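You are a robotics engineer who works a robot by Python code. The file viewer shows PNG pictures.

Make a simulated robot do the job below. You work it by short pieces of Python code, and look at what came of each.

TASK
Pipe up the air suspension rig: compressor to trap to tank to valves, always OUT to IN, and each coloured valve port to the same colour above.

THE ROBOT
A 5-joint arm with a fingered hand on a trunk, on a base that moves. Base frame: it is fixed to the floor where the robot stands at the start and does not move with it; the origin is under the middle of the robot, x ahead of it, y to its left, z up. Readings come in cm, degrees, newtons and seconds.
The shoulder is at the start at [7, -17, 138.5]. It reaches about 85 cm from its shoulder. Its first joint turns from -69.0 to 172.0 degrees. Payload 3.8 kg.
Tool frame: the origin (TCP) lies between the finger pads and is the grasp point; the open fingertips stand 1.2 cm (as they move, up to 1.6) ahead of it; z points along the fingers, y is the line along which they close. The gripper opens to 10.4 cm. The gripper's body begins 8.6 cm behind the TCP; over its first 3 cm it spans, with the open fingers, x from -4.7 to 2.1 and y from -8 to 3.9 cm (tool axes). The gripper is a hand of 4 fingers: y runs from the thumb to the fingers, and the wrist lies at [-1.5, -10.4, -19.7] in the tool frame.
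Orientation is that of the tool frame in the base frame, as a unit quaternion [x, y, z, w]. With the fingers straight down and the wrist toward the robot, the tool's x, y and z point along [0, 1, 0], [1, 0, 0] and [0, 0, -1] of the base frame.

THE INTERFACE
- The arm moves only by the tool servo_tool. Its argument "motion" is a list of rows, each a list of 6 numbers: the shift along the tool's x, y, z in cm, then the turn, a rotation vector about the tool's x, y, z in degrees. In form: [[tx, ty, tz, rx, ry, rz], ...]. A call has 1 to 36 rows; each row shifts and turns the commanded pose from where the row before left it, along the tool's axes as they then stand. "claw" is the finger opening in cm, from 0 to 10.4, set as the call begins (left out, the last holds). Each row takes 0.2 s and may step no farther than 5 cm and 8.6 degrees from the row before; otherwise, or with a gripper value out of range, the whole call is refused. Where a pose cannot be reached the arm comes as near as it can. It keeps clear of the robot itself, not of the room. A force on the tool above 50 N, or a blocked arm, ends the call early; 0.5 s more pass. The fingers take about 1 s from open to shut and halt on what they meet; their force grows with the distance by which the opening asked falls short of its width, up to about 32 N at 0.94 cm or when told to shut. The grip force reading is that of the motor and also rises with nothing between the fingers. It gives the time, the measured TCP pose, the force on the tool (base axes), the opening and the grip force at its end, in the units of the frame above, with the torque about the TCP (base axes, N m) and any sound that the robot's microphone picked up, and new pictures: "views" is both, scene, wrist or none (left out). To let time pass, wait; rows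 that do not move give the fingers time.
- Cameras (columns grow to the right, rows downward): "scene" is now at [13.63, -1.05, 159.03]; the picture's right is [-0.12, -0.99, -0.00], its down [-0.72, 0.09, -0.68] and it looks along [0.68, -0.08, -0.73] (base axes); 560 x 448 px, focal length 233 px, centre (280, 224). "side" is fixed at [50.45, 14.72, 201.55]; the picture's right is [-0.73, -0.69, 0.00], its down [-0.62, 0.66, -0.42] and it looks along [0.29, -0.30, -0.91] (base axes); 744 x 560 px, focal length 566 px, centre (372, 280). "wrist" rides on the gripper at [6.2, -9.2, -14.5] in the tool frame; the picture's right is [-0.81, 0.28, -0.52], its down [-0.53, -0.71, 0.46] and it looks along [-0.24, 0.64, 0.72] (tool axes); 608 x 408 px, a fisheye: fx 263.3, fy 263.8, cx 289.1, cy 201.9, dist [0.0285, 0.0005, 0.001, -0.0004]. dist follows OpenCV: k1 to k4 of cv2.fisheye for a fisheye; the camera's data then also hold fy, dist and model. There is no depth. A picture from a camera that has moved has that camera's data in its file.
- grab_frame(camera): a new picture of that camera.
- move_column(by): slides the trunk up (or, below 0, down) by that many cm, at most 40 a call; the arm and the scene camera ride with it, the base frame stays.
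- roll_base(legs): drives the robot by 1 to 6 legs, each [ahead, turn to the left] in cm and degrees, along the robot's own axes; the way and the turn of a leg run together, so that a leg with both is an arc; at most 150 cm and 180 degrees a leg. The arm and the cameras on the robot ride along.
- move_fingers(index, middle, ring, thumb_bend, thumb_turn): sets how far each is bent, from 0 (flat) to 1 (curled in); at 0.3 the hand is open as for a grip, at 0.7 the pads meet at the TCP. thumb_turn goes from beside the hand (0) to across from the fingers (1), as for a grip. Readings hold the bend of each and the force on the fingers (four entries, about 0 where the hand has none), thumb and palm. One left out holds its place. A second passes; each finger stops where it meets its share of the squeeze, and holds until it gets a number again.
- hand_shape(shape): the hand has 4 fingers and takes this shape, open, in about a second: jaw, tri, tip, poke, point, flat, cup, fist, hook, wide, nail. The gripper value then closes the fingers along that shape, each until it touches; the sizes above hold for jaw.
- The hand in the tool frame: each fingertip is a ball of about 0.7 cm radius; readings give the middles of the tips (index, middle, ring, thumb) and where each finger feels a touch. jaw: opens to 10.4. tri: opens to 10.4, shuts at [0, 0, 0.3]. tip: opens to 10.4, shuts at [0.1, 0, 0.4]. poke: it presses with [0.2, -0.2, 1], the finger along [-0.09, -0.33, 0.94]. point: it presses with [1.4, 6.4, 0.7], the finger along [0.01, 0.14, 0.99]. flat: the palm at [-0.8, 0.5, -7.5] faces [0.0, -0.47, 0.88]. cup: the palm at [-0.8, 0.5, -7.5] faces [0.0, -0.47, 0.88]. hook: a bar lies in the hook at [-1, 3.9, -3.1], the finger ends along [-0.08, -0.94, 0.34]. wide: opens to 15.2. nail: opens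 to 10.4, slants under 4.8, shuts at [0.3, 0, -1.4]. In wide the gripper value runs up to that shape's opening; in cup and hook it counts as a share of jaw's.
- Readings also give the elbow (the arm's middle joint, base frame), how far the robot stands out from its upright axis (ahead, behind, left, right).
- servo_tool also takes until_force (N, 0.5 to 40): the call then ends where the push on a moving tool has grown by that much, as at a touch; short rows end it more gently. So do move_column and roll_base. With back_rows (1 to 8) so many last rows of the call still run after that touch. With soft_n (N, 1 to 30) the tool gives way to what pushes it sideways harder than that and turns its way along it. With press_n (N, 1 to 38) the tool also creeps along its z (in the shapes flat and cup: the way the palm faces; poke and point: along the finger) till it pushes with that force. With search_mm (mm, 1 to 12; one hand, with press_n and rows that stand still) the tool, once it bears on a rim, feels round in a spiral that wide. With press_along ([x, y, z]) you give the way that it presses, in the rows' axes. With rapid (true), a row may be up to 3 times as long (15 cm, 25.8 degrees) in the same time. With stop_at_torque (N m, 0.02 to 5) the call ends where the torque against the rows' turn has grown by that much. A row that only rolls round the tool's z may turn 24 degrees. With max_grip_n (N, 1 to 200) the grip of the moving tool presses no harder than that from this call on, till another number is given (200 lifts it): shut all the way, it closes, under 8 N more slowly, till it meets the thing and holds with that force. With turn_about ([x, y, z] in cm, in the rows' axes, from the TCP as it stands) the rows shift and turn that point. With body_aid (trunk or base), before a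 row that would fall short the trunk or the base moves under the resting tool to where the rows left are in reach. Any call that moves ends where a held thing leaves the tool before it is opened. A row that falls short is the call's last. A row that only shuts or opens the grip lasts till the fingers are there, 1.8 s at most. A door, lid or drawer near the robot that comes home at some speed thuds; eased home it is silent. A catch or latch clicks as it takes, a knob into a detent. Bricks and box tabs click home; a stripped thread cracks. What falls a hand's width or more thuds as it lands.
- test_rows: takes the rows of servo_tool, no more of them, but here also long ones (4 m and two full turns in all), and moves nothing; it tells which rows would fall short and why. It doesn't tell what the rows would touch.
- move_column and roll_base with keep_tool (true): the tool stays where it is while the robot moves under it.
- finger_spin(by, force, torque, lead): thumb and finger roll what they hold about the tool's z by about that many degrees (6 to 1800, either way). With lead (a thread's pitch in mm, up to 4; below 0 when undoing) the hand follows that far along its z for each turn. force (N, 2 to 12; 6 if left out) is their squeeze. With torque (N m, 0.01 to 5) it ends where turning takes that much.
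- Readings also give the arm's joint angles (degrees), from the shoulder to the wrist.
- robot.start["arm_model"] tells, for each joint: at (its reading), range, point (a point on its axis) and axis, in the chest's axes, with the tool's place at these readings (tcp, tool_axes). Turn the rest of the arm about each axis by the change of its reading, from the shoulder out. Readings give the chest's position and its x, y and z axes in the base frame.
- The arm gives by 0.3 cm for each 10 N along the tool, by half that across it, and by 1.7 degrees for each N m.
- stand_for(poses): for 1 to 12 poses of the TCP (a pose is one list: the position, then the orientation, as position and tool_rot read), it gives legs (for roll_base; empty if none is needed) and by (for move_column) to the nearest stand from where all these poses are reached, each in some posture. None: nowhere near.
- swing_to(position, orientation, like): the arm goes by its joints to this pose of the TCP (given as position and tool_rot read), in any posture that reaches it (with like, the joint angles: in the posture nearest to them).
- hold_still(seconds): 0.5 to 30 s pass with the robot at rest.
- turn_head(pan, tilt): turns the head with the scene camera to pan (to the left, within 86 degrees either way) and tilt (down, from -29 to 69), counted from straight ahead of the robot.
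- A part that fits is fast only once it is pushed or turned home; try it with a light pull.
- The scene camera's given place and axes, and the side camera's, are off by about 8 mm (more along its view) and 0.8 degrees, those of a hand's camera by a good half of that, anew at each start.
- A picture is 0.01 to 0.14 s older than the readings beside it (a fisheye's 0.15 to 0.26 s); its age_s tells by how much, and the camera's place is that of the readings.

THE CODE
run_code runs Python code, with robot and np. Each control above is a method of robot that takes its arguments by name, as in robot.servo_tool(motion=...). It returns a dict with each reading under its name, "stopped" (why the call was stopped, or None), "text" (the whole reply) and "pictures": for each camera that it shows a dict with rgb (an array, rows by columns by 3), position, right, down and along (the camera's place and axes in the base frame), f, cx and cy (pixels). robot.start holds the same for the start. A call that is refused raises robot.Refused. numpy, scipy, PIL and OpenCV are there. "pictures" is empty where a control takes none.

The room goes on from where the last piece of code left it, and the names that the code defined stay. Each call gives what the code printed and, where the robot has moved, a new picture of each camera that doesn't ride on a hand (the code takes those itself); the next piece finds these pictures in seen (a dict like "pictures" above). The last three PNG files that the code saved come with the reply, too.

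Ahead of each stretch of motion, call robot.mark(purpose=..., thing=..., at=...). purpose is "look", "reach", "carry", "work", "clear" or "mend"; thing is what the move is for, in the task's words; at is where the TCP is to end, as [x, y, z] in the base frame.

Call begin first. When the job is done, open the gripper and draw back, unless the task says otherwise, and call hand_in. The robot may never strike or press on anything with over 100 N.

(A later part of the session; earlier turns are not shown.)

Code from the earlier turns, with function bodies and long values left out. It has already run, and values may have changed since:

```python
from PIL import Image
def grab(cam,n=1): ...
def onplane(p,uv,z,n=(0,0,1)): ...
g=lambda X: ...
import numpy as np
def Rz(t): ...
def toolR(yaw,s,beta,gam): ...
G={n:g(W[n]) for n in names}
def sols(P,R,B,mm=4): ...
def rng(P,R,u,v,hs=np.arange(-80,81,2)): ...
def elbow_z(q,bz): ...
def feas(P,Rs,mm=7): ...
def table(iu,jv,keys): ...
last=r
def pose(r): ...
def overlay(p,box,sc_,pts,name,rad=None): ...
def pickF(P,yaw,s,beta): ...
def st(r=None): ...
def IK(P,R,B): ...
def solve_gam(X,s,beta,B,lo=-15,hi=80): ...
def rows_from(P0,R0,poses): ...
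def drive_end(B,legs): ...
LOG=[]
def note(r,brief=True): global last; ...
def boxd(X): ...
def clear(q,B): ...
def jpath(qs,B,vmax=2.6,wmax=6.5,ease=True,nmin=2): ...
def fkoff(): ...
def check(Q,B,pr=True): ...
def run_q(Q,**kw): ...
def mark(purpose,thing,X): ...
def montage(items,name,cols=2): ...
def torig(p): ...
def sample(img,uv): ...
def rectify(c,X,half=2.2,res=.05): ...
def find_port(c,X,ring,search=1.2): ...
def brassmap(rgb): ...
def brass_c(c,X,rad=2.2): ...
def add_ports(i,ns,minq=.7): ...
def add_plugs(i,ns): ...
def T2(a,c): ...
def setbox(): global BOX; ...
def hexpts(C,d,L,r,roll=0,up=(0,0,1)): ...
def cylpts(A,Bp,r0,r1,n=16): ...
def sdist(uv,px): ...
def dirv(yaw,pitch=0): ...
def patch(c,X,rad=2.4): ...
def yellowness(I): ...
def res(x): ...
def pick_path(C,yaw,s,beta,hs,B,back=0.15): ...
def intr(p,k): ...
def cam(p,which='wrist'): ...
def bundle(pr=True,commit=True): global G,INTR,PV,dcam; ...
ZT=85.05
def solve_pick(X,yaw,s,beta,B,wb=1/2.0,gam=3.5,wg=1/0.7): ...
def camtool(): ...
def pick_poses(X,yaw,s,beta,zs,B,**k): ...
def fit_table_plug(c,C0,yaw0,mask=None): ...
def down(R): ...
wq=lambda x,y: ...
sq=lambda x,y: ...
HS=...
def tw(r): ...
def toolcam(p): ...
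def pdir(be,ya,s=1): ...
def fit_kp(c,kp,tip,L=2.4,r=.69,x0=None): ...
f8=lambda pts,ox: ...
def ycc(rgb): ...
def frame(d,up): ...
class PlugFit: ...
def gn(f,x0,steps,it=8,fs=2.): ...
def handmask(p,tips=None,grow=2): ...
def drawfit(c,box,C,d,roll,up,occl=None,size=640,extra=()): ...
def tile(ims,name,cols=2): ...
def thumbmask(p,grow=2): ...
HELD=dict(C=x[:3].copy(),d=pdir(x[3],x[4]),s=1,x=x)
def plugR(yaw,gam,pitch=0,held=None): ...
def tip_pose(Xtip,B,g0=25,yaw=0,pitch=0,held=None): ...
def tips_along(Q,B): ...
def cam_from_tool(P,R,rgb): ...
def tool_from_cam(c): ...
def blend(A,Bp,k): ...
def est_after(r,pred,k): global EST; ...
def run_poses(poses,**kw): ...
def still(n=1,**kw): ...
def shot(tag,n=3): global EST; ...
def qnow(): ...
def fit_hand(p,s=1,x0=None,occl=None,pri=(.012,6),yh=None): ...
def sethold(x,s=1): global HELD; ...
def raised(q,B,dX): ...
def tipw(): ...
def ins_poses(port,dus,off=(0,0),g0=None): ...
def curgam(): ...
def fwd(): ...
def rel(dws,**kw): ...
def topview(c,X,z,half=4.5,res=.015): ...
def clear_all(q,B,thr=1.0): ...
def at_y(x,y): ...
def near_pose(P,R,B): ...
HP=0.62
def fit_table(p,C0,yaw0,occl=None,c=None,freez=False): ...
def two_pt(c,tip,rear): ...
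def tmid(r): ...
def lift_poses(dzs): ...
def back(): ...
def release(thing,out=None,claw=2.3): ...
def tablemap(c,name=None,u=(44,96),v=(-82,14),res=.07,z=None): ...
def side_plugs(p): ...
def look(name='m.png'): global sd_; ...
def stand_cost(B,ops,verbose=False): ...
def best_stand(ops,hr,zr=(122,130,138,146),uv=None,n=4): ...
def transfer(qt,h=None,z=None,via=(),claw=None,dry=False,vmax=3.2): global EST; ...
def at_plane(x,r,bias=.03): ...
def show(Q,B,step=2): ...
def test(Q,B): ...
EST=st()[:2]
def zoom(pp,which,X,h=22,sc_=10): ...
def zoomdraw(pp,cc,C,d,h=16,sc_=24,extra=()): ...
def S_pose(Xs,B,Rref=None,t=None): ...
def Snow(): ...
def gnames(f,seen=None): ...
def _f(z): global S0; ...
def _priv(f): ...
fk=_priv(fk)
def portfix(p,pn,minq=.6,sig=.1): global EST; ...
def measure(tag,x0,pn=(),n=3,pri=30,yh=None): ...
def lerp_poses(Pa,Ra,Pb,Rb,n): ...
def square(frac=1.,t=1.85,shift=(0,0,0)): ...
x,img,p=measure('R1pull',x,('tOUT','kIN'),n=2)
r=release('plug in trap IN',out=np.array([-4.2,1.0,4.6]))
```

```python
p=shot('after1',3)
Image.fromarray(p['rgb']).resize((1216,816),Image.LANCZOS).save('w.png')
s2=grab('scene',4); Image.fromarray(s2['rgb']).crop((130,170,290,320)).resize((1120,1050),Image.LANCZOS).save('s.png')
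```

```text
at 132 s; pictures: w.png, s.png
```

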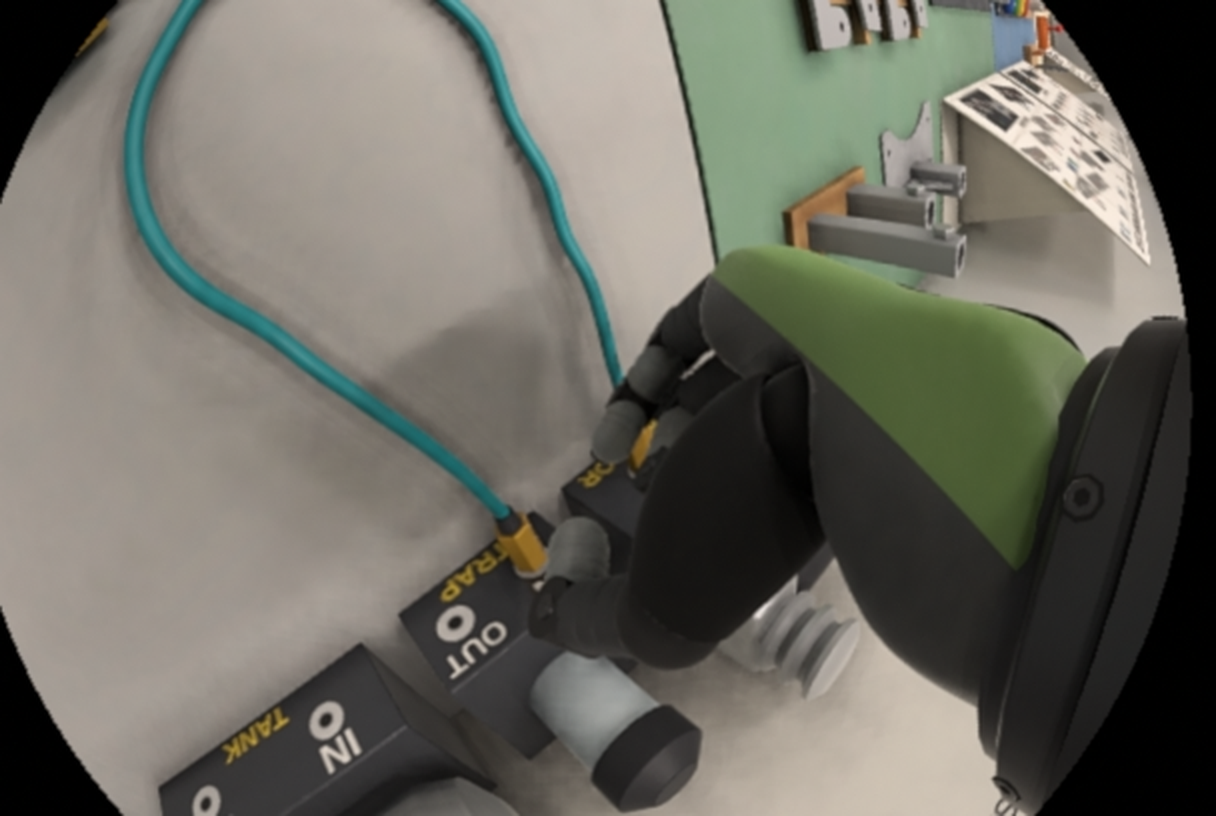

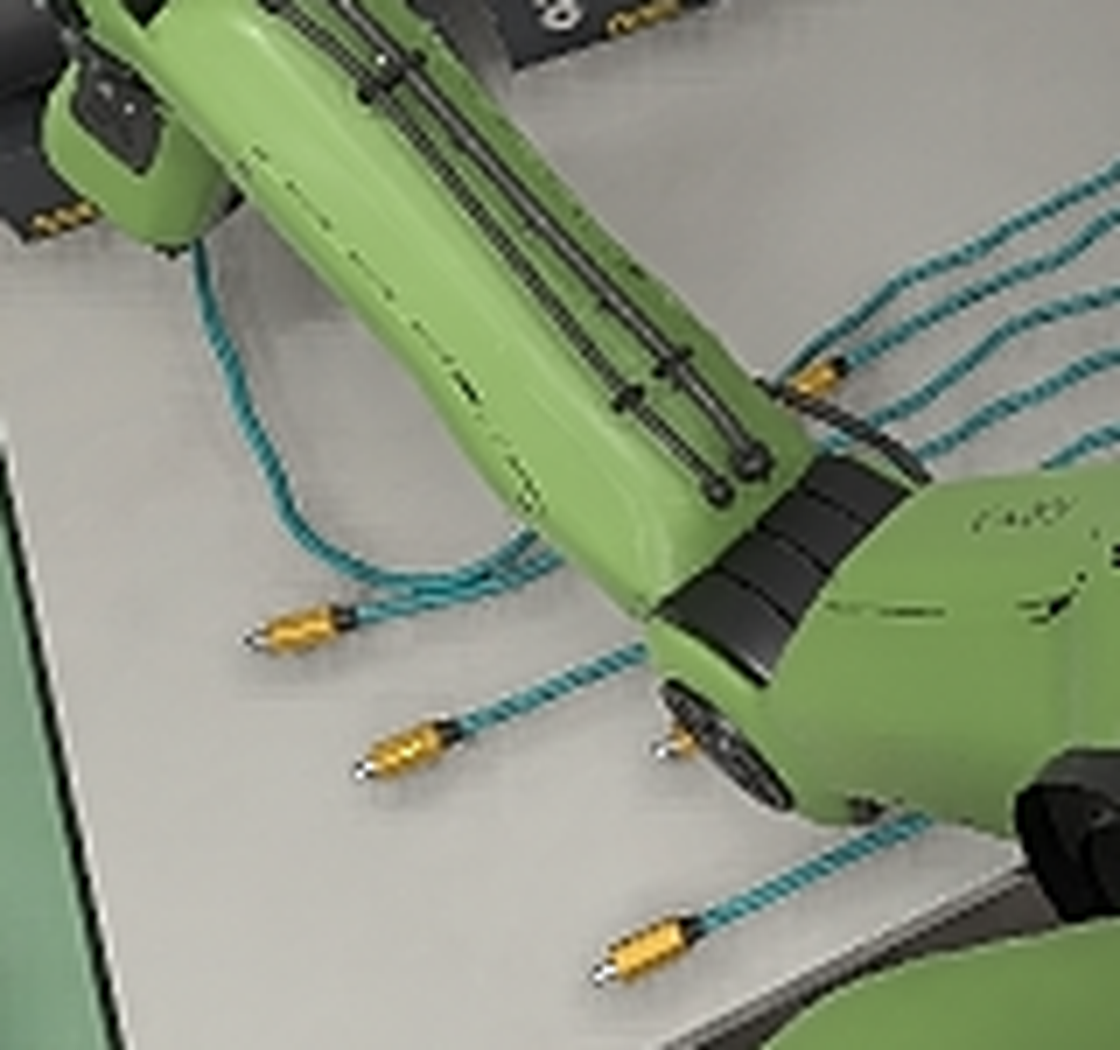

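```python
ops=[('pick',(69.5,-11.4),98,1,30),('ins','tOUT',1,16,14,34),('ins','tOUT',1,29,14,34)]
res_=best_stand(ops,range(26,62,4),(126,132,138,146),n=8); print(res_)
B=st()[3]
for _,h,z in res_[:4]:
    print(h,z); stand_cost((B[0],B[1],h,z),ops,True)
print(last.get('trunk travel left (down, up)'))
```

```text
[(0.0, 50, 146), (0.6, 46, 138), (2.9, 46, 146), (2.9, 54, 146), (3.8, 46, 132), (4.4, 50, 138), (5.1, 42, 132), (7.4, 42, 138)]
50 146
  pick [ 69.5 -11.4] True [-0.5 -0.  -0.1] [-33.  29.  87. -11.  78.] (0.26, 7, 0)
  ins tOUT 16.1 [ 17.  26.  54. -77. 138.] []
  ins tOUT 25.7 [  7.  27.  64. -67. 153.] []
46 138
  pick [ 69.5 -11.4] True [-2.1 -0.2  0. ] [-38.  36. 107. -25.  84.] (0.26, 7, 0)
  ins tOUT 16.1 [ 17.  26.  72. -94. 134.] []
  ins tOUT 24.4 [  8.  27.  81. -84. 149.] []
46 146
  pick [ 69.5 -11.4] True [-4.8 -0.3 -0.7] [-30.  25.  89. -15.  74.] (0.31, 7, 0)
  ins tOUT 20.0 [ 19.  23.  53. -75. 136.] []
  ins tOUT 29.3 [ 10.  24.  63. -65. 150.] []
54 146
  pick [ 69.5 -11.4] True [4.4 0.3 0.4] [-36.  32.  85.  -5.  82.] (0.21, 7, 0)
  ins tOUT 11.9 [ 15.  29.  53. -79. 141.] []
  ins tOUT 21.8 [  5.  29.  64. -70. 156.] []
[-71.1, 22.9]
at 132 s; pictures: none, as the robot has not moved
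```

```python
Bt=np.array([B[0],B[1],47,138.])
o=solve_pick(np.array([68.7,-12.4,ZT+.85+5.5]),97,1,30,Bt,gam=.5); print(o['x'],o['q'])
mark('reach','left plug of the second hose',[69,-11.5,ZT])
transfer(o['q'],47,138,dry=True)
r=transfer(o['q'],47,138)
look(); p=shot('preL2',3)
Image.fromarray(p['rgb']).resize((1216,816),Image.LANCZOS).save('w.png')
```

```text
[ 8.86  1.72 -4.44] [-47.95  55.43 118.54 -28.65  95.65]
col 12.2 (5.54, 2, 0)
arm: rows 25 minclear (3.87, 9, 0) at 16 margin 18.1
 tcp [[86.7, -4.9, 103.3], [85.5, -10.9, 98.5], [83.5, -17.4, 94.2], [80.8, -23.6, 90.8], [78.0, -28.5, 88.9], [75.1, -31.5, 88.2], [71.7, -32.4, 88.5], [67.5, -31.6, 89.3], [64.5, -30.6, 90.0]] [ 64.46 -30.56  89.96]
base 24.7 (5.73, 2, 0)
col 12.2 (5.54, 2, 0)
arm: rows 25 minclear (3.87, 9, 0) at 16 margin 18.1
 tcp [[86.7, -4.9, 103.3], [85.5, -10.9, 98.5], [83.5, -17.4, 94.2], [80.8, -23.6, 90.8], [78.0, -28.5, 88.9], [75.1, -31.5, 88.2], [71.7, -32.4, 88.5], [67.5, -31.6, 89.3], [64.5, -30.6, 90.0]] [ 64.46 -30.56  89.96]
base 24.7 (5.73, 2, 0)
t=134.5 stop=None P=[ 86.75  -4.18 103.86] q=[ 29.7  -4.   95.3 -96.  -94.7] B=[ 24.06 -12.06  22.32 138.03] F=[-0.3  0.6  1.1] w=2.31 gf=0.0 
t=139.8 stop=None P=[ 64.38 -30.58  90.13] q=[-48.   55.5 118.8 -29.2  95.9] B=[ 24.04 -12.08  22.32 138.03] F=[-0.4 -0.   0. ] w=2.31 gf=0.1 {"joints allow a turn about the tool's z of": [0.0, 0.0]}
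   err [-0.15  0.06  0.14] [-0.16  0.01 -0.24]
t=141.6 stop=None P=[ 68.63 -11.94  90.03] q=[-47.9  55.5 118.7 -29.1  95.8] B=[ 24.04 -12.1   47.09 138.03] F=[0.3 0.  0. ] w=2.31 gf=0.1 
[([91.49, 1.6], 1.0, 88), ([91.45, -5.5], 4.0, 85), ([75.04, -63.54], 94.0, 51), ([71.33, -72.51], 93.0, 49), ([68.71, -51.28], 92.0, 58), ([68.28, 2.07], 78.0, 99), ([68.18, -11.1], 107.0, 86), ([66.03, -69.1], 93.0, 52), ([64.71, -15.94], 99.0, 63), ([61.86, -0.3], 90.0, 93), ([57.73, -10.52], 88.0, 87), ([54.55, -18.29], 92.0, 87), ([51.14, -5.98], 98.0, 47)]
at 142 s; pictures: scene, side, m.png, w.png
```

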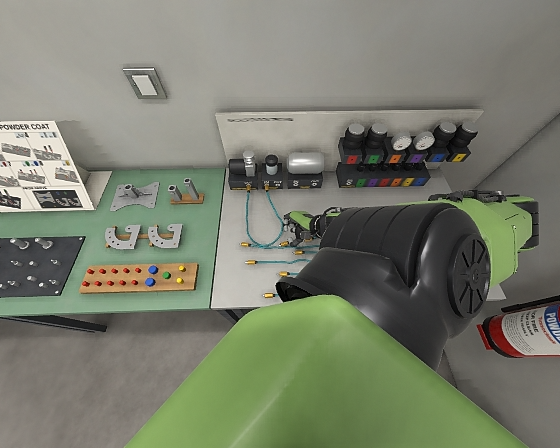

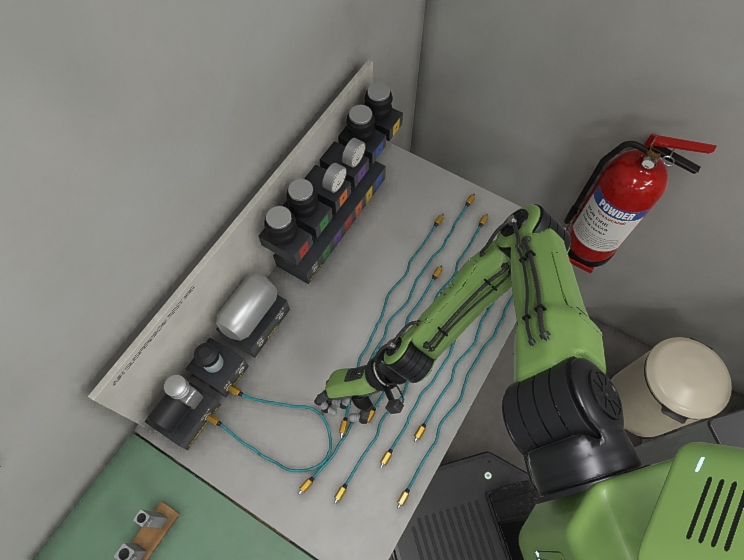

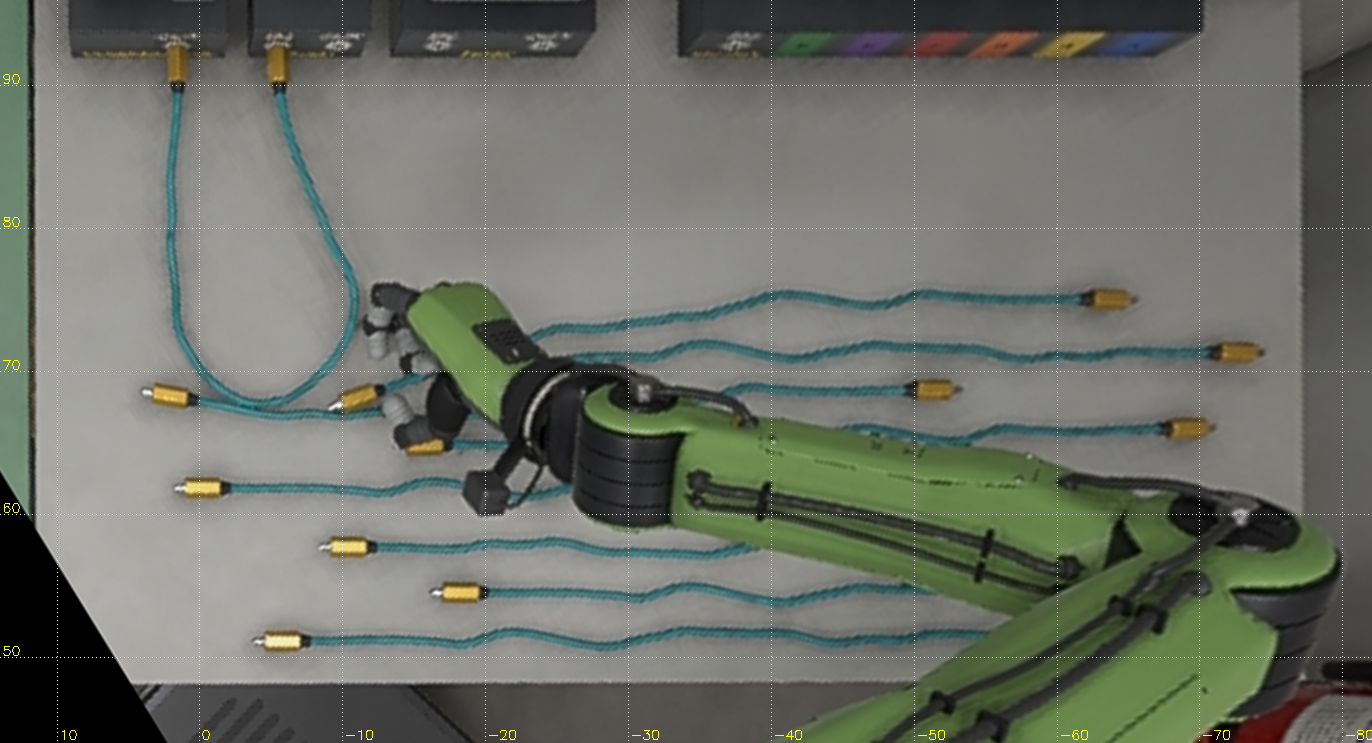

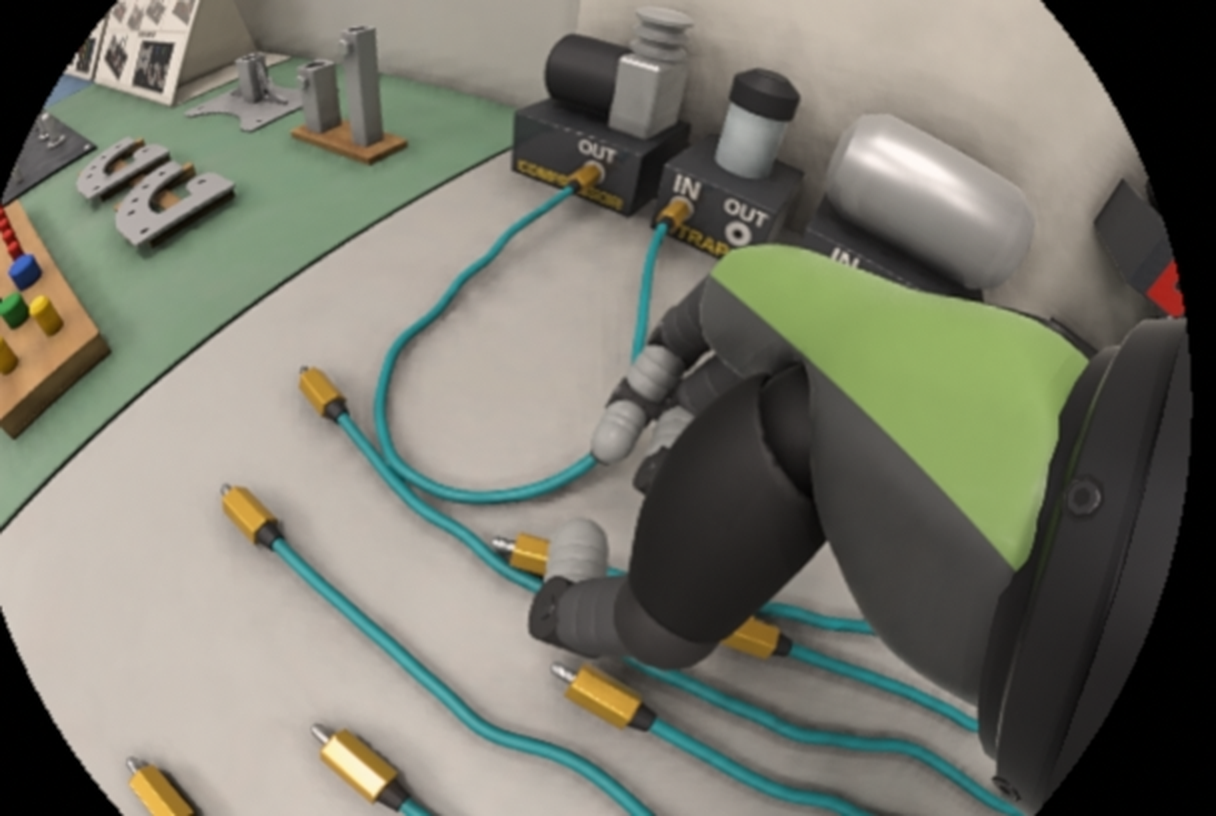

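```python
B=st()[3]
way=[((68.4,-11.9,2.2),99),((68.5,-11.7,.85),96),((69.3,-11.55,.42),93),((70.2,-11.4,.15),90)]
os_=[solve_pick(np.array([a[0],a[1],ZT+.85+a[2]]),yw,1,28.5,B,gam=3.8) for a,yw in way]
for o in os_: print(o['x'].round(1),o['q'].round(0),clear_all(o['q'],B,.5))
Q=jpath([qnow()]+[o['q'] for o in os_],B,vmax=.9,wmax=3); check(Q,B)
```

```text
[-2.8 -0.3  0.5] [-43.  42. 114. -30.  92.] []
[-1.8 -0.2  0.2] [-41.  38. 111. -31.  89.] []
[-0.8 -0.1  0.1] [-39.  37. 110. -32.  90.] []
[ 0.3  0.  -0. ] [-37.  37. 109. -33.  90.] [(2, 0, 0.29), (7, 0, 0.36)]
rows 10 minclear (0.29, 2, 0) at 9 margin 18.9
 tcp [[68.7, -11.9, 89.8], [68.7, -11.8, 89.2], [68.5, -11.7, 88.4], [68.4, -11.5, 87.5], [68.3, -11.4, 86.7], [68.2, -11.2, 85.8], [68.6, -11.1, 85.1], [69.4, -11.0, 84.9], [69.9, -10.9, 84.7], [70.1, -10.9, 84.6]] [ 70.1  -10.86  84.64]
at 142 s; pictures: none, as the robot has not moved
```

```python
r=run_q(Q,until_force=4)
r=still(3,press_n=3,press_along=down(EST[1])); tw(r)
p=shot('L2down',2)
def wcrop(p,name='w.png'): Image.fromarray(p['rgb']).crop((200,170,380,320)).resize((900,750),Image.LANCZOS).save(name)
wcrop(p)
C,yw,img=fit_table(p,[69.7,-10.8,ZT+HP],95,occl=thumbmask(p)); Image.fromarray(img).save('f.png')
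```

```text
t=144.9 stop=None P=[ 70.03 -11.01  84.85] q=[-37.5  37.3 109.3 -33.   90.5] B=[ 24.04 -12.06  47.04 138.03] F=[-1.4  0.1  2.6] w=2.31 gf=0.1 {"joints allow a turn about the tool's z of": [10.0, -20.0]}
   err [-0.07 -0.15  0.21] [-0.05 -0.05  0.18]
t=146.0 stop=None P=[ 70.   -11.03  84.83] q=[-37.6  37.3 109.1 -32.8  90.5] B=[ 23.9  -11.99  47.04 138.08] F=[ 0.1 -0.5  5.4] w=2.27 gf=0.0 {'mean force': [-0.34, -0.22, 2.46], "joints allow a turn about the tool's z of": [10.0, -20.0]}
   touch w [] balls [array([ 72.03, -11.54,  86.02]), array([ 68.28, -11.47,  86.44])] ff [0.0, 0.0, 0.1, 0.0, 0.1, 0.0]
table plug [ 69.49 -10.68  85.67] yaw 101.1  cost/n 0.62
at 146 s; pictures: scene, side, w.png, f.png
```

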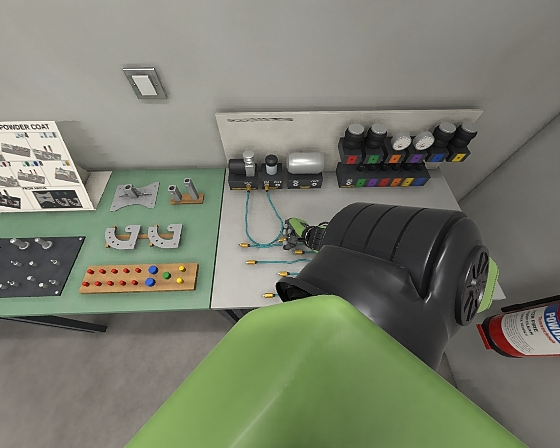

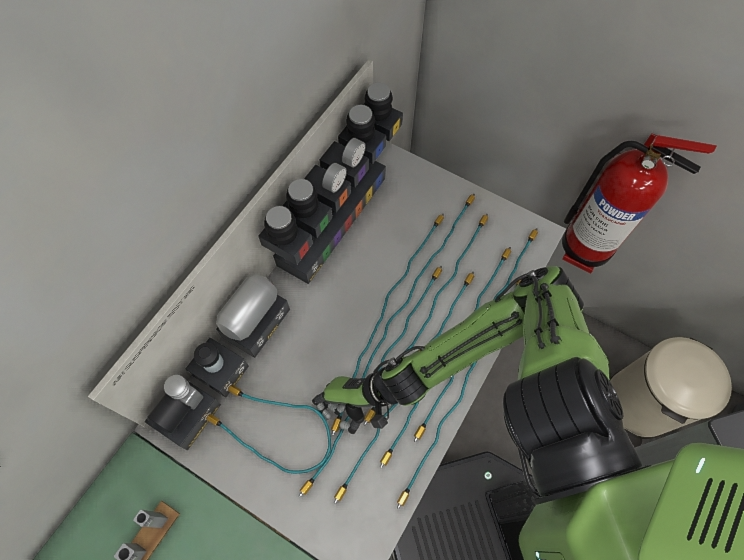

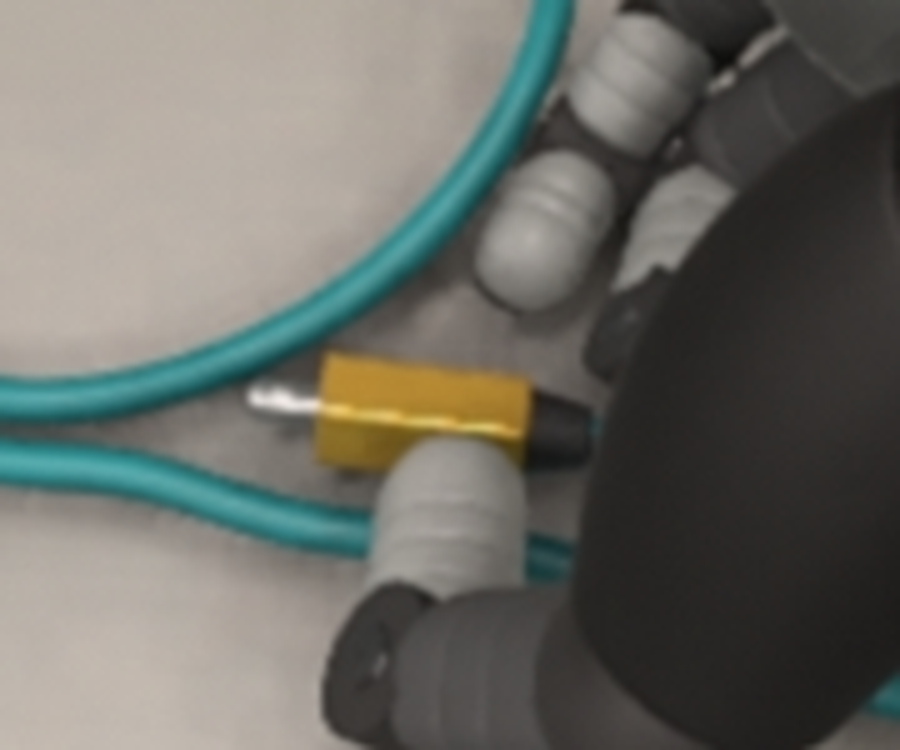

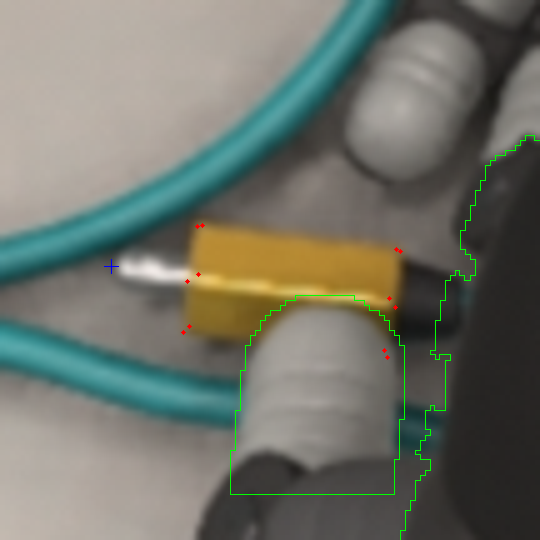

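```python
for r_ in LOG[-2:]: print(g(r_['force']),g(r_['wrist_torque']))
print(last['text'][:1500])
P,R=EST; q=qnow(); print(clear(q,B),[ (k,(P+R@h[:3]).round(1),round((P+R@h[:3])[2]-h[3]-ZT,2)) for k,h in enumerate(HS) if (P+R@h[:3])[2]-h[3]-ZT<3]); print(fk(q,B)[2:])
```

```text
[-1.41  0.09  2.6 ] [-0.02  0.04 -0.02]
[ 0.09 -0.53  5.4 ] [-0.03  0.1  -0.01]
time_s: 146.0
position: [70.78, 3.52, 84.83]
tool_rot: [0.614, 0.75, 0.129, -0.21]
force: [0.2, -0.5, 5.4]
mean force: [-0.34, -0.22, 2.46]
wrist_torque: [-0.05, 0.09, -0.01]
grip_width: 2.27
grasp_force: 0.0
shape: nail
bend: [0.72, 0.93, 0.95, 0.5, 1.0]
finger forces: [0.0, 0.0, 0.1, 0.0, 0.1, 0.0]
fingertips: [[0.16, 1.94, -1.41], [-0.94, -0.36, -4.79], [-2.53, -0.78, -5.6], [0.34, -1.83, -1.52]]
joint angles: [-37.6, 37.3, 0.0, 109.1, 0.0, -32.8, 90.5]
elbow: [54.51, -32.24, 114.88]
joints allow a turn about the tool's z of: [10.0, -20.0]
trunk travel left (down, up): [-83.3, 10.7]
robot x, y, heading: [25.97, -6.61, 58.8]
stands out: [35.9, 27.2, 30.9, 44.7]
chest position: [25.85, -6.85, 138.08]
chest axes: [[0.5173, 0.8558, 0.0004], [-0.8558, 0.5173, -0.0002], [-0.0003, -0.0003, 1.0]]
head pan, tilt: [-48.1, 59.9]
(0.43, 2, 0) [(1, array([ 74.9, -12.2,  87.9]), np.float64(1.93)), (2, array([ 73.2, -11.6,  86.3]), np.float64(0.48)), (4, array([ 72.9, -13.4,  87.1]), np.float64(1.1)), (5, array([ 70.4, -13.2,  87.4]), np.float64(1.48)), (7, array([ 72.7, -15.3,  86.5]), np.float64(0.57)), (8, array([ 70.2, -15. ,  87.1]), np.float64(1.17)), (9, array([ 66.4, -11.9,  87.1]), np.float64(1.08))]
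(array([ 46.78, -42.94, 114.9 ]), array([ 60.96, -21.81, 102.09]), array([ 41.24, -18.53, 138.03]))
at 146 s; pictures: none, as the robot has not moved
```

```python
c=cam_from_tool(*EST,p['rgb']); print([onplane(c,np.array(uv),ZT+.33) for uv in ((265,275),(308,281))])
way=[((70.3,-11.45,.52),90),((71.0,-11.3,.45),89),((71.3,-11.25,.12),88)]
os_=[solve_pick(np.array([a[0],a[1],ZT+.85+a[2]]),yw,1,28.5,B,gam=3.5) for a,yw in way]
Q=jpath([qnow()]+[o['q'] for o in os_],B,vmax=.55,wmax=3); check(Q,B)
r=run_q(Q)
r=still(3,press_n=3,press_along=down(EST[1])); tw(r); print(g(r['wrist_torque']))
p=shot('L2down2',2); wcrop(p)
C,yw,img=fit_table(p,[70.7,-10.6,ZT+HP],95,occl=thumbmask(p))
```

```text
[array([67.95, -9.99, 85.38]), array([ 68.39, -12.47,  85.38])]
rows 5 minclear (0.27, 2, 0) at 4 margin 28.3
 tcp [[70.2, -10.9, 85.0], [70.5, -10.8, 85.1], [70.9, -10.8, 84.9], [71.1, -10.7, 84.7], [71.2, -10.7, 84.6]] [ 71.22 -10.71  84.61]
t=147.4 stop=None P=[ 71.17 -10.62  84.53] q=[-35.6  36.6 108.  -33.9  90.6] B=[ 23.95 -12.01  47.04 138.08] F=[-0.3 -1.1  1.1] w=2.35 gf=0.0 {'touch': [[-0.27, 2.1, -0.78], None, None, [0.59, -1.36, -0.85]], "joints allow a turn about the tool's z of": [10.0, -20.0]}
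   err [ 0.09  0.01 -0.13] [-0.2   0.03  0.03]
t=148.2 stop=None P=[ 71.17 -10.6   84.53] q=[-35.6  36.5 107.9 -33.7  90.6] B=[ 23.91 -12.01  47.04 138.08] F=[-0.5  0.3  4.5] w=2.31 gf=0.0 {'mean force': [-0.82, -0.77, 2.65], 'touch': [[-0.32, 2.2, -0.95], None, None, [0.81, -1.45, -0.8]], "joints allow a turn about the tool's z of": [10.0, -20.0]}
   touch w [array([ 73.39, -11.38,  85.08]), None, None, array([ 69.79, -10.24,  85.71])] balls [array([ 73.23, -11.  ,  85.79]), array([ 69.4 , -11.02,  86.04])] ff [2.6, 0.0, 0.1, 0.0, 0.4, 0.1]
[-0.01 -0.04 -0.01]
table plug [ 70.65 -10.49  85.67] yaw 102.4  cost/n 1.44
at 148 s; pictures: scene, side, w.png
```

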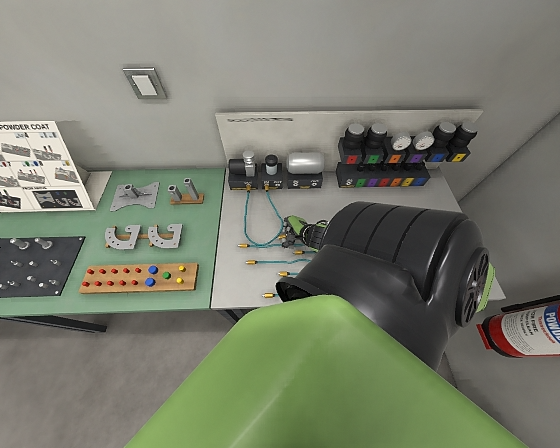

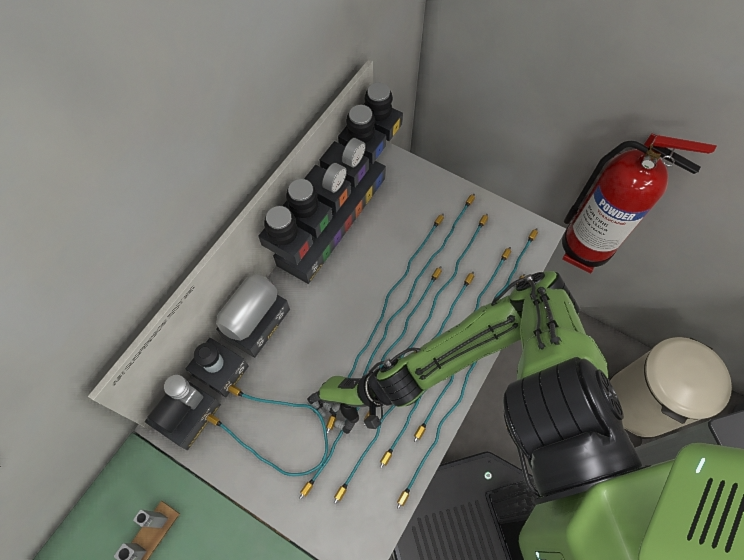

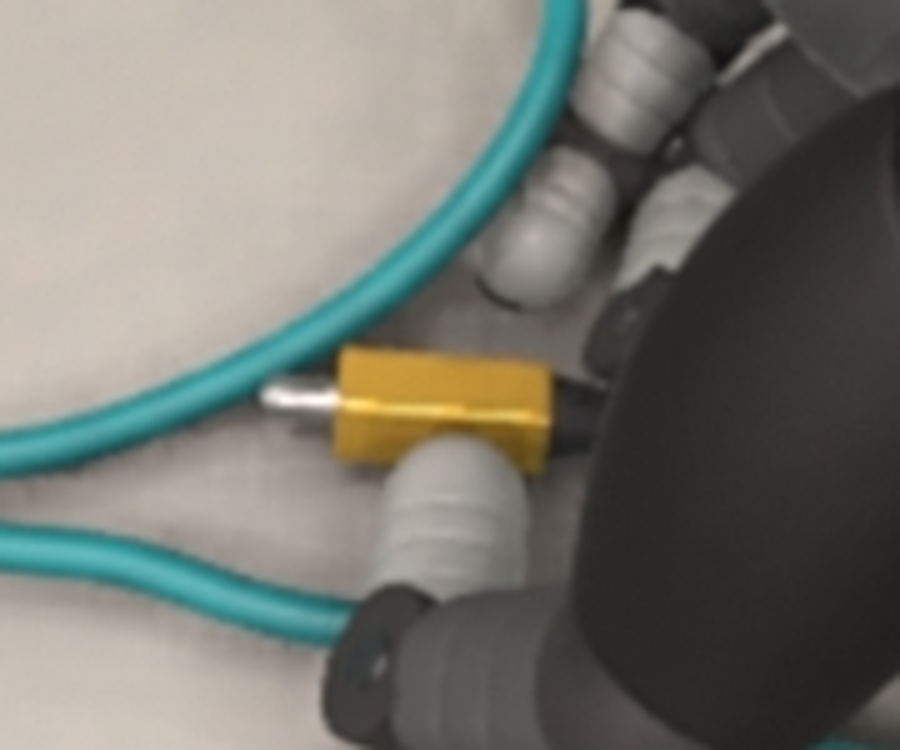

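```python
r=still(7,claw=0,max_grip_n=200,press_n=3,press_along=down(EST[1])); tw(r)
assert r['grasp_force']>20 and r['grip_width']>.5
mark('carry','left plug of the second hose',G['tOUT']+[-2.5,0,-.5])
r=run_poses(lift_poses([.3,.7,1.3,2.,2.5])); tw(r)
HELD['s']=1
x,img,p=measure('L2lift',[.4,-.05,-.9,25,3,10],n=2,pri=12)
Image.fromarray(img).save('f.png')
```

```text
t=151.1 stop=None P=[ 71.15 -10.6   84.67] q=[-35.8  36.7 108.3 -34.1  90.8] B=[ 23.94 -12.02  47.04 138.08] F=[ 0.5 -0.5  2.3] w=0.22 gf=32.1 {'mean force': [-0.72, -1.4, 4.41], 'touch': [[0.57, 0.31, -0.88], None, None, [0.63, -1.07, -0.77]], "joints allow a turn about the tool's z of": [10.0, -20.0]}
   touch w [array([ 71.52, -10.52,  85.69]), None, None, array([ 70.14, -10.39,  85.71])] balls [array([ 71.87, -10.87,  85.96]), array([ 69.73, -10.89,  86.09])] ff [33.0, 0.1, 0.0, 0.0, 31.5, 0.1]
Traceback (most recent call last):
  File "code114", line 3, in <module>
    assert r['grasp_force']>20 and r['grip_width']>.5
           ^^^^^^^^^^^^^^^^^^^^^^^^^^^^^^^^^^^^^^^^^^
AssertionError
at 151 s; pictures: scene, side
```

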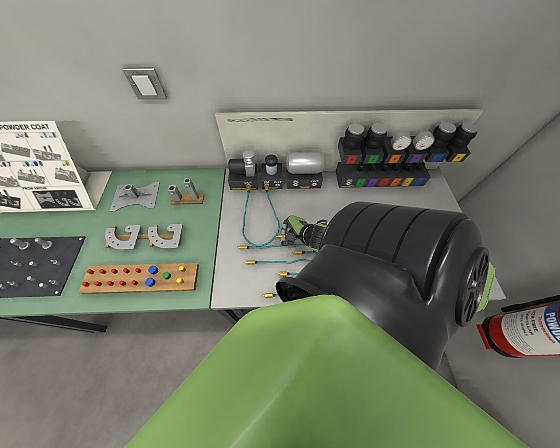

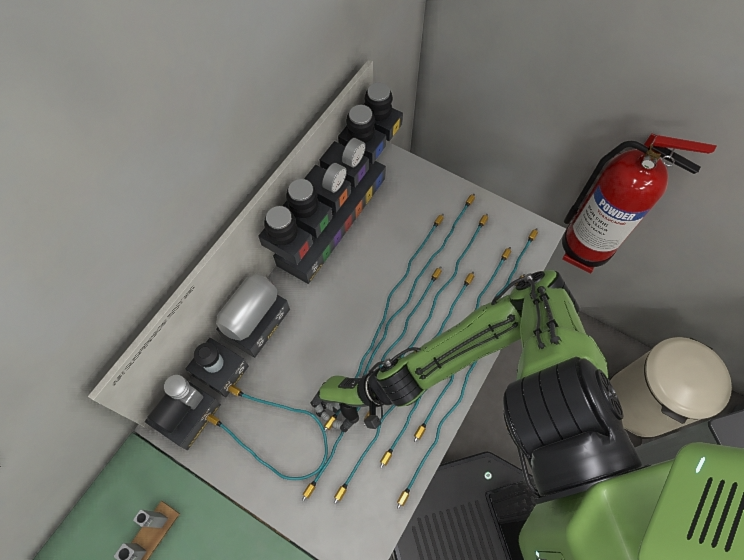

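```python
HELD['s']=1
x,img,p=measure('L2grip',[.5,-.38,-.9,28,3,10],n=2,pri=12); wcrop(p); print(last['bend'],last['fingertips'])
Image.fromarray(img).save('f.png')
```

```text
L2grip C [ 0.66 -0.4  -0.77] beta,yaw,roll [27.8  2.3 -9.3] tip [ 2.6  -0.31  0.25] cost/n 0.57 thumb (np.float64(288.0), np.float64(265.0))
   tip [70.99 -8.16 85.7 ] S [70.97 -8.41 85.7 ] dir [0.06 1.   0.01]
[0.75, 1.0, 1.0, 0.5, 1.0] [[0.41, 0.65, -1.29], [-0.86, -0.36, -5.87], [-2.46, -0.55, -6.43], [0.35, -1.49, -1.32]]
at 151 s; pictures: w.png, f.png
```

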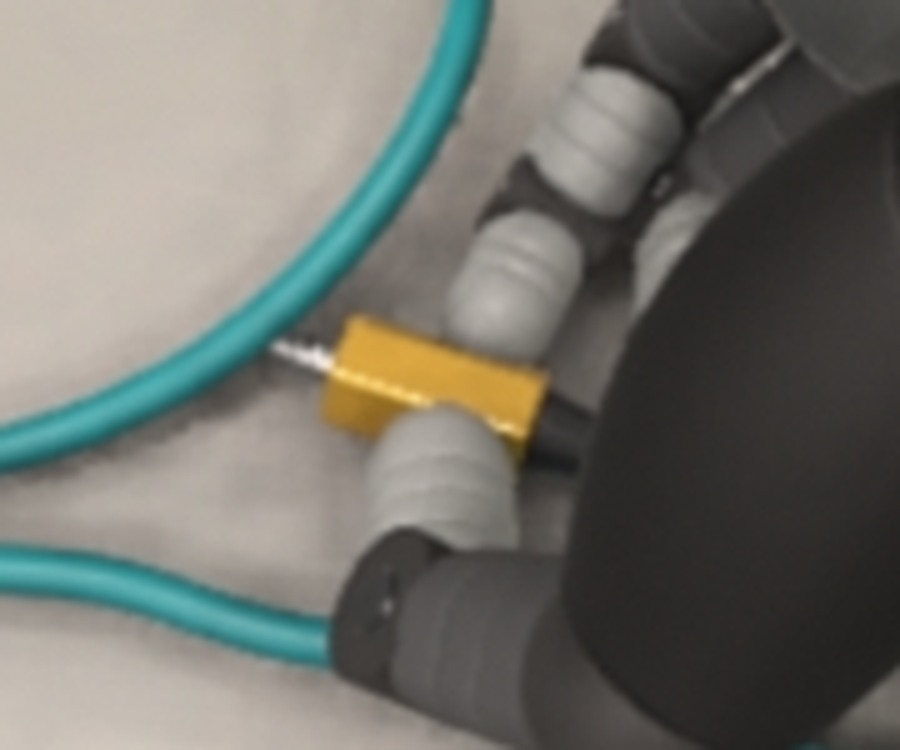

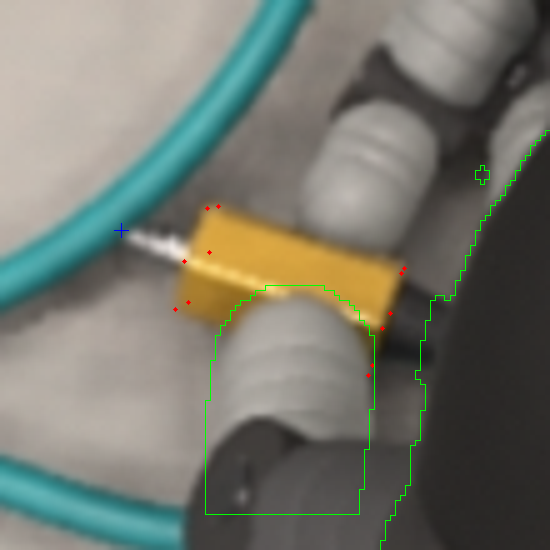

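```python
def shift_poses(ds):
    B=st()[3]; P,R=EST; return [fk(near_pose(P+np.array(d),R,B),B)[:2] for d in ds]
mark('carry','left plug of the second hose',G['tOUT']+[-2.5,0,-.5])
r=run_poses(shift_poses([[0,-.15,.25],[0,-.45,.6],[.1,-.8,1.2],[.3,-1.1,1.9],[.5,-1.2,2.5]])); tw(r)
x,img,p=measure('L2lift',[.5,-.3,-.8,25,3,0],n=2,pri=12)
Image.fromarray(img).save('f.png')
```

```text
t=152.6 stop=None P=[ 71.48 -11.78  86.88] q=[-39.4  43.8 112.4 -35.5  98.5] B=[ 24.01 -12.04  47.04 138.07] F=[ 0.1  0.1 -0.4] w=0.29 gf=14.1 {'touch': [[0.27, 0.28, -0.88], None, None, [0.65, -1.02, -0.96]], "joints allow a turn about the tool's z of": [0.0, 0.0]}
   err [-0.19 -0.01 -0.29] [ 0.08  0.11 -0.18]
   touch w [array([ 71.82, -11.97,  87.76]), None, None, array([ 70.55, -11.64,  88.1 ])] balls [array([ 72.29, -12.  ,  88.11]), array([ 70.22, -11.95,  88.44])] ff [15.1, 0.0, 0.0, 0.1, 16.1, 0.0]
L2lift C [ 0.63 -0.21 -0.63] beta,yaw,roll [15.   3.9  0.7] tip [ 2.74 -0.06 -0.07] cost/n 0.96 thumb (np.float64(289.0), np.float64(263.0))
   tip [71.72 -9.36 88.4 ] S [71.69 -9.61 88.34] dir [0.1  0.97 0.22]
at 153 s; pictures: scene, side, f.png
```

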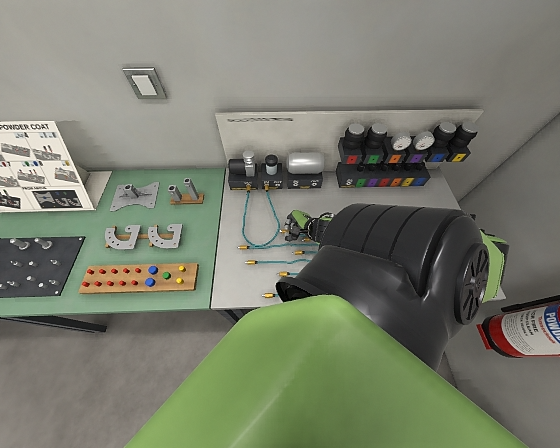

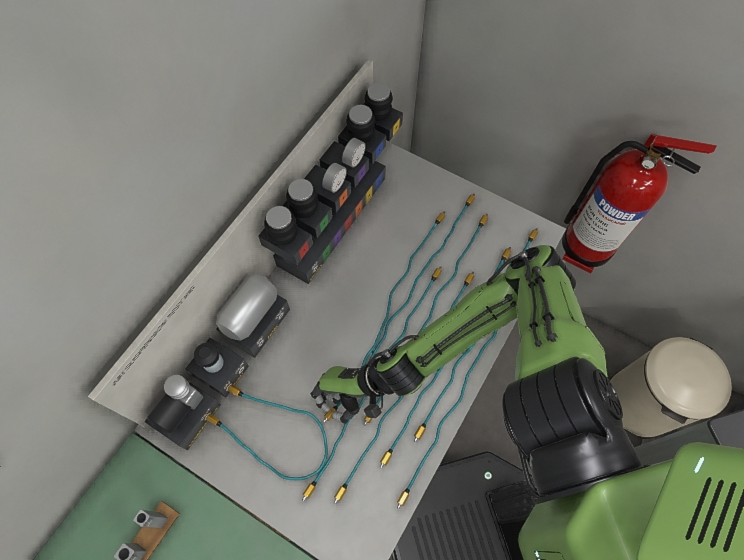

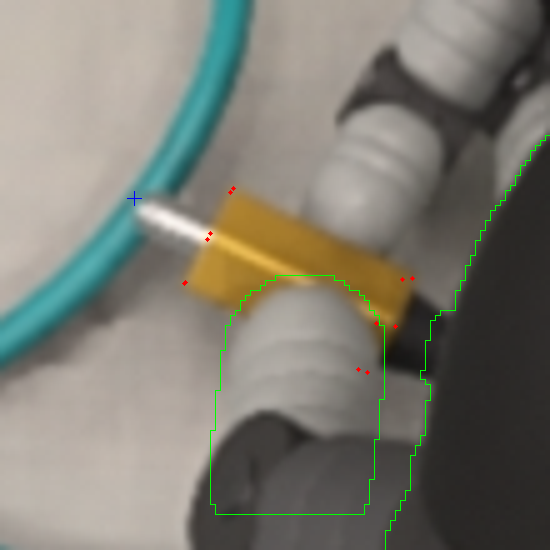

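```python
s1=grab('side',6); cs=cam(s1,'side'); ims=[]
for yy in (-.21,-.36):
    xx=at_y(x,yy); sethold(xx,1); C=EST[0]+EST[1]@HELD['C']; ims.append(zoomdraw(s1,cs,C,EST[1]@HELD['d'],h=14,sc_=20)); print(xx,tipw())
Image.fromarray(np.hstack(ims)).save('f.png')
xh=at_y(x,-.33); sethold(xh,1); B=st()[3]
for h in (47,42,37):
  Bt=np.array([B[0],B[1],h,B[3]])
  for du in (-1.3,1):
    o=tip_pose(G['kOUT']+[du,0,0],Bt,15); print(h,du,round(o['gam'],1),o['q'].round(0),clear(o['q'],Bt),clear_all(o['q'],Bt,1.5))
```

```text
[ 0.63 -0.21 -0.63 14.99  3.85  0.7 ] [71.72 -9.36 88.4 ]
[ 0.72 -0.36 -0.86 14.99  3.85  0.7 ] [71.59 -9.39 88.66]
47 -1.3 -0.7 [  1.  38.  79. -96. 132.] (2.63, 2, 0) []
47 1 -0.1 [  5.  38.  74. -93. 130.] (0.87, 2, 7) [(0, 8, 1.47), (2, 7, 0.87), (9, 7, 1.33)]
42 -1.3 5.0 [  5.  34.  80. -93. 128.] (2.29, 2, 0) []
42 1 5.6 [  9.  34.  74. -90. 126.] (0.88, 2, 7) [(2, 7, 0.88), (9, 7, 1.33)]
37 -1.3 10.4 [  9.  31.  79. -91. 124.] (1.97, 2, 0) []
37 1 10.9 [ 13.  31.  73. -88. 122.] (0.89, 2, 7) [(2, 7, 0.89), (9, 7, 1.33)]
at 153 s; pictures: f.png
```

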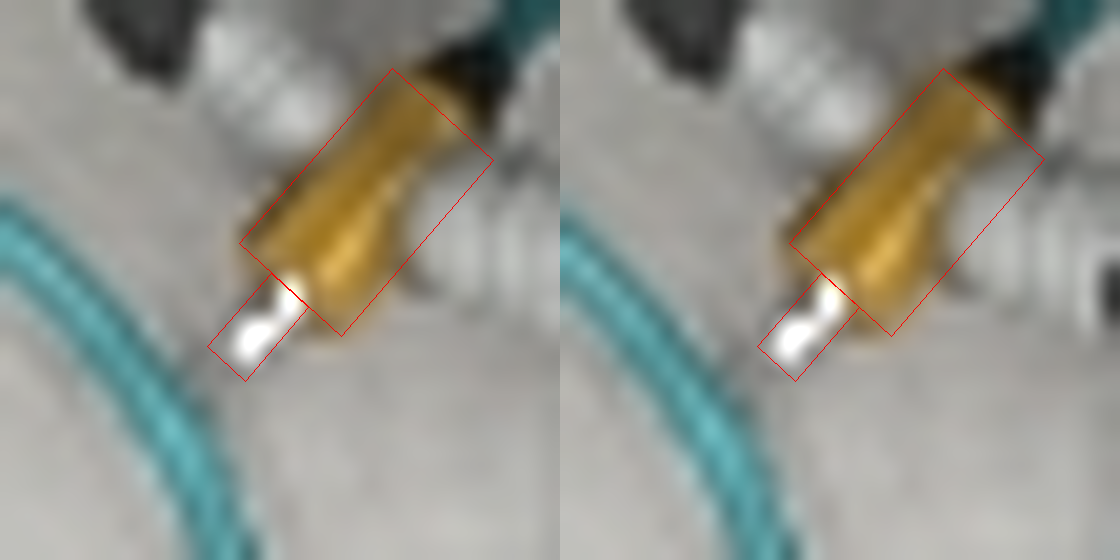

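```python
xh=at_y(x,-.34); sethold(xh,1)
v3=tip_pose(G['kOUT']+[-1.,0,0],B,0)['q']
q0=qnow(); mid=raised((q0+v3)/2,B,np.zeros(3)); tm=tips_along([mid],B)[0]; print(tm)
mid=raised((q0+v3)/2,B,np.array([83.5,-16.5,90.5])-tm)
v2=raised(q0*.12+v3*.88,B,np.array([89.6,-22.3,88.5])-tips_along([q0*.12+v3*.88],B)[0])
Q=jpath([q0,mid,v2,v3],B,vmax=2.2,wmax=6); show(Q,B,2); m=check(Q,B); assert m>.5
mark('carry','left plug of the second hose',fk(v3,B)[0])
r=run_q(Q+[Q[-1]]); tw(r)
x,img,p=measure('L2pre',xh,('kIN','vIN'),n=3,pri=12)
Image.fromarray(img).save('f.png'); Image.fromarray(p['rgb']).resize((1216,816),Image.LANCZOS).save('w.png')
```

```text
[ 86.1  -16.92  85.92]
[72.3 -9.6 88.7] yaw 82 pitch 12 gam 4 [-39.  44. 113. -38. 100.] (2.73, 2, 0)
[ 75.5 -11.   89. ] yaw 72 pitch 9 gam 5 [-36.  45. 113. -48. 106.] (3.24, 2, 0)
[ 78.8 -12.8  89.7] yaw 61 pitch 7 gam 4 [-32.  46. 113. -59. 113.] (4.07, 2, 0)
[ 81.7 -15.   90.3] yaw 50 pitch 6 gam 2 [-28.  46. 111. -69. 118.] (4.85, 2, 0)
[ 84.4 -17.3  90.5] yaw 39 pitch 5 gam 1 [-23.  45. 108. -77. 123.] (5.2, 2, 0)
[ 86.6 -19.6  90.1] yaw 27 pitch 4 gam 0 [-17.  43. 102. -84. 126.] (4.86, 2, 0)
[ 88.6 -21.5  89.1] yaw 16 pitch 2 gam -1 [-10.  41.  94. -90. 128.] (3.99, 2, 0)
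[ 90.4 -22.9  88.1] yaw 5 pitch 1 gam -1 [ -3.  39.  84. -94. 131.] (3.03, 2, 0)
[ 91.1 -23.4  87.6] yaw 0 pitch 0 gam -1 [  1.  38.  79. -95. 132.] (2.47, 17, 8)
[ 91.1 -23.4  87.6] yaw 0 pitch 0 gam -1 [  1.  38.  79. -95. 132.] (2.47, 17, 8)
rows 17 minclear (2.47, 17, 8) at 16 margin 19.8
 tcp [[72.3, -12.0, 87.1], [75.0, -13.4, 87.6], [77.8, -15.2, 88.4], [80.3, -17.1, 89.1], [82.6, -19.2, 89.3], [84.5, -21.1, 88.9], [86.2, -22.6, 88.0], [87.8, -23.5, 87.0], [88.5, -23.8, 86.6]] [ 88.49 -23.81  86.62]
t=156.7 stop=None P=[ 88.5  -23.77  86.65] q=[  1.2  37.8  78.6 -95.2 132. ] B=[ 24.01 -12.06  47.04 138.07] F=[-0.3 -0.4 -0.8] w=0.32 gf=13.9 {'touch': [[0.3, 0.21, -0.8], None, None, [0.5, -0.95, -1.03]], "joints allow a turn about the tool's z of": [0.0, 0.0]}
   err [0.01 0.04 0.03] [-0.05  0.08  0.01]
   touch w [array([ 88.6 , -23.96,  87.5 ]), None, None, array([ 88.65, -22.79,  87.76])] balls [array([ 88.63, -24.4 ,  88.03]), array([ 88.43, -22.3 ,  88.03])] ff [16.7, 0.0, 0.1, 0.0, 14.8, 0.0]
L2pre C [ 0.6  -0.35 -0.6 ] beta,yaw,roll [14.2  4.   8.1] tip [ 2.72 -0.2  -0.06] cost/n 0.42 thumb (np.float64(289.0), np.float64(264.0))
   port kIN [175.4 329.5] 0.64 [ 0.   -0.1   0.25]
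   port vIN [304.5 119.9] 0.38 [0.   1.03 0.68]
   portfix [-0.03  0.12 -0.02]
   tip [ 91.03 -23.32  87.4 ] S [ 90.78 -23.32  87.4 ] dir [ 1.   -0.    0.01]
at 157 s; pictures: scene, side, f.png, w.png
```

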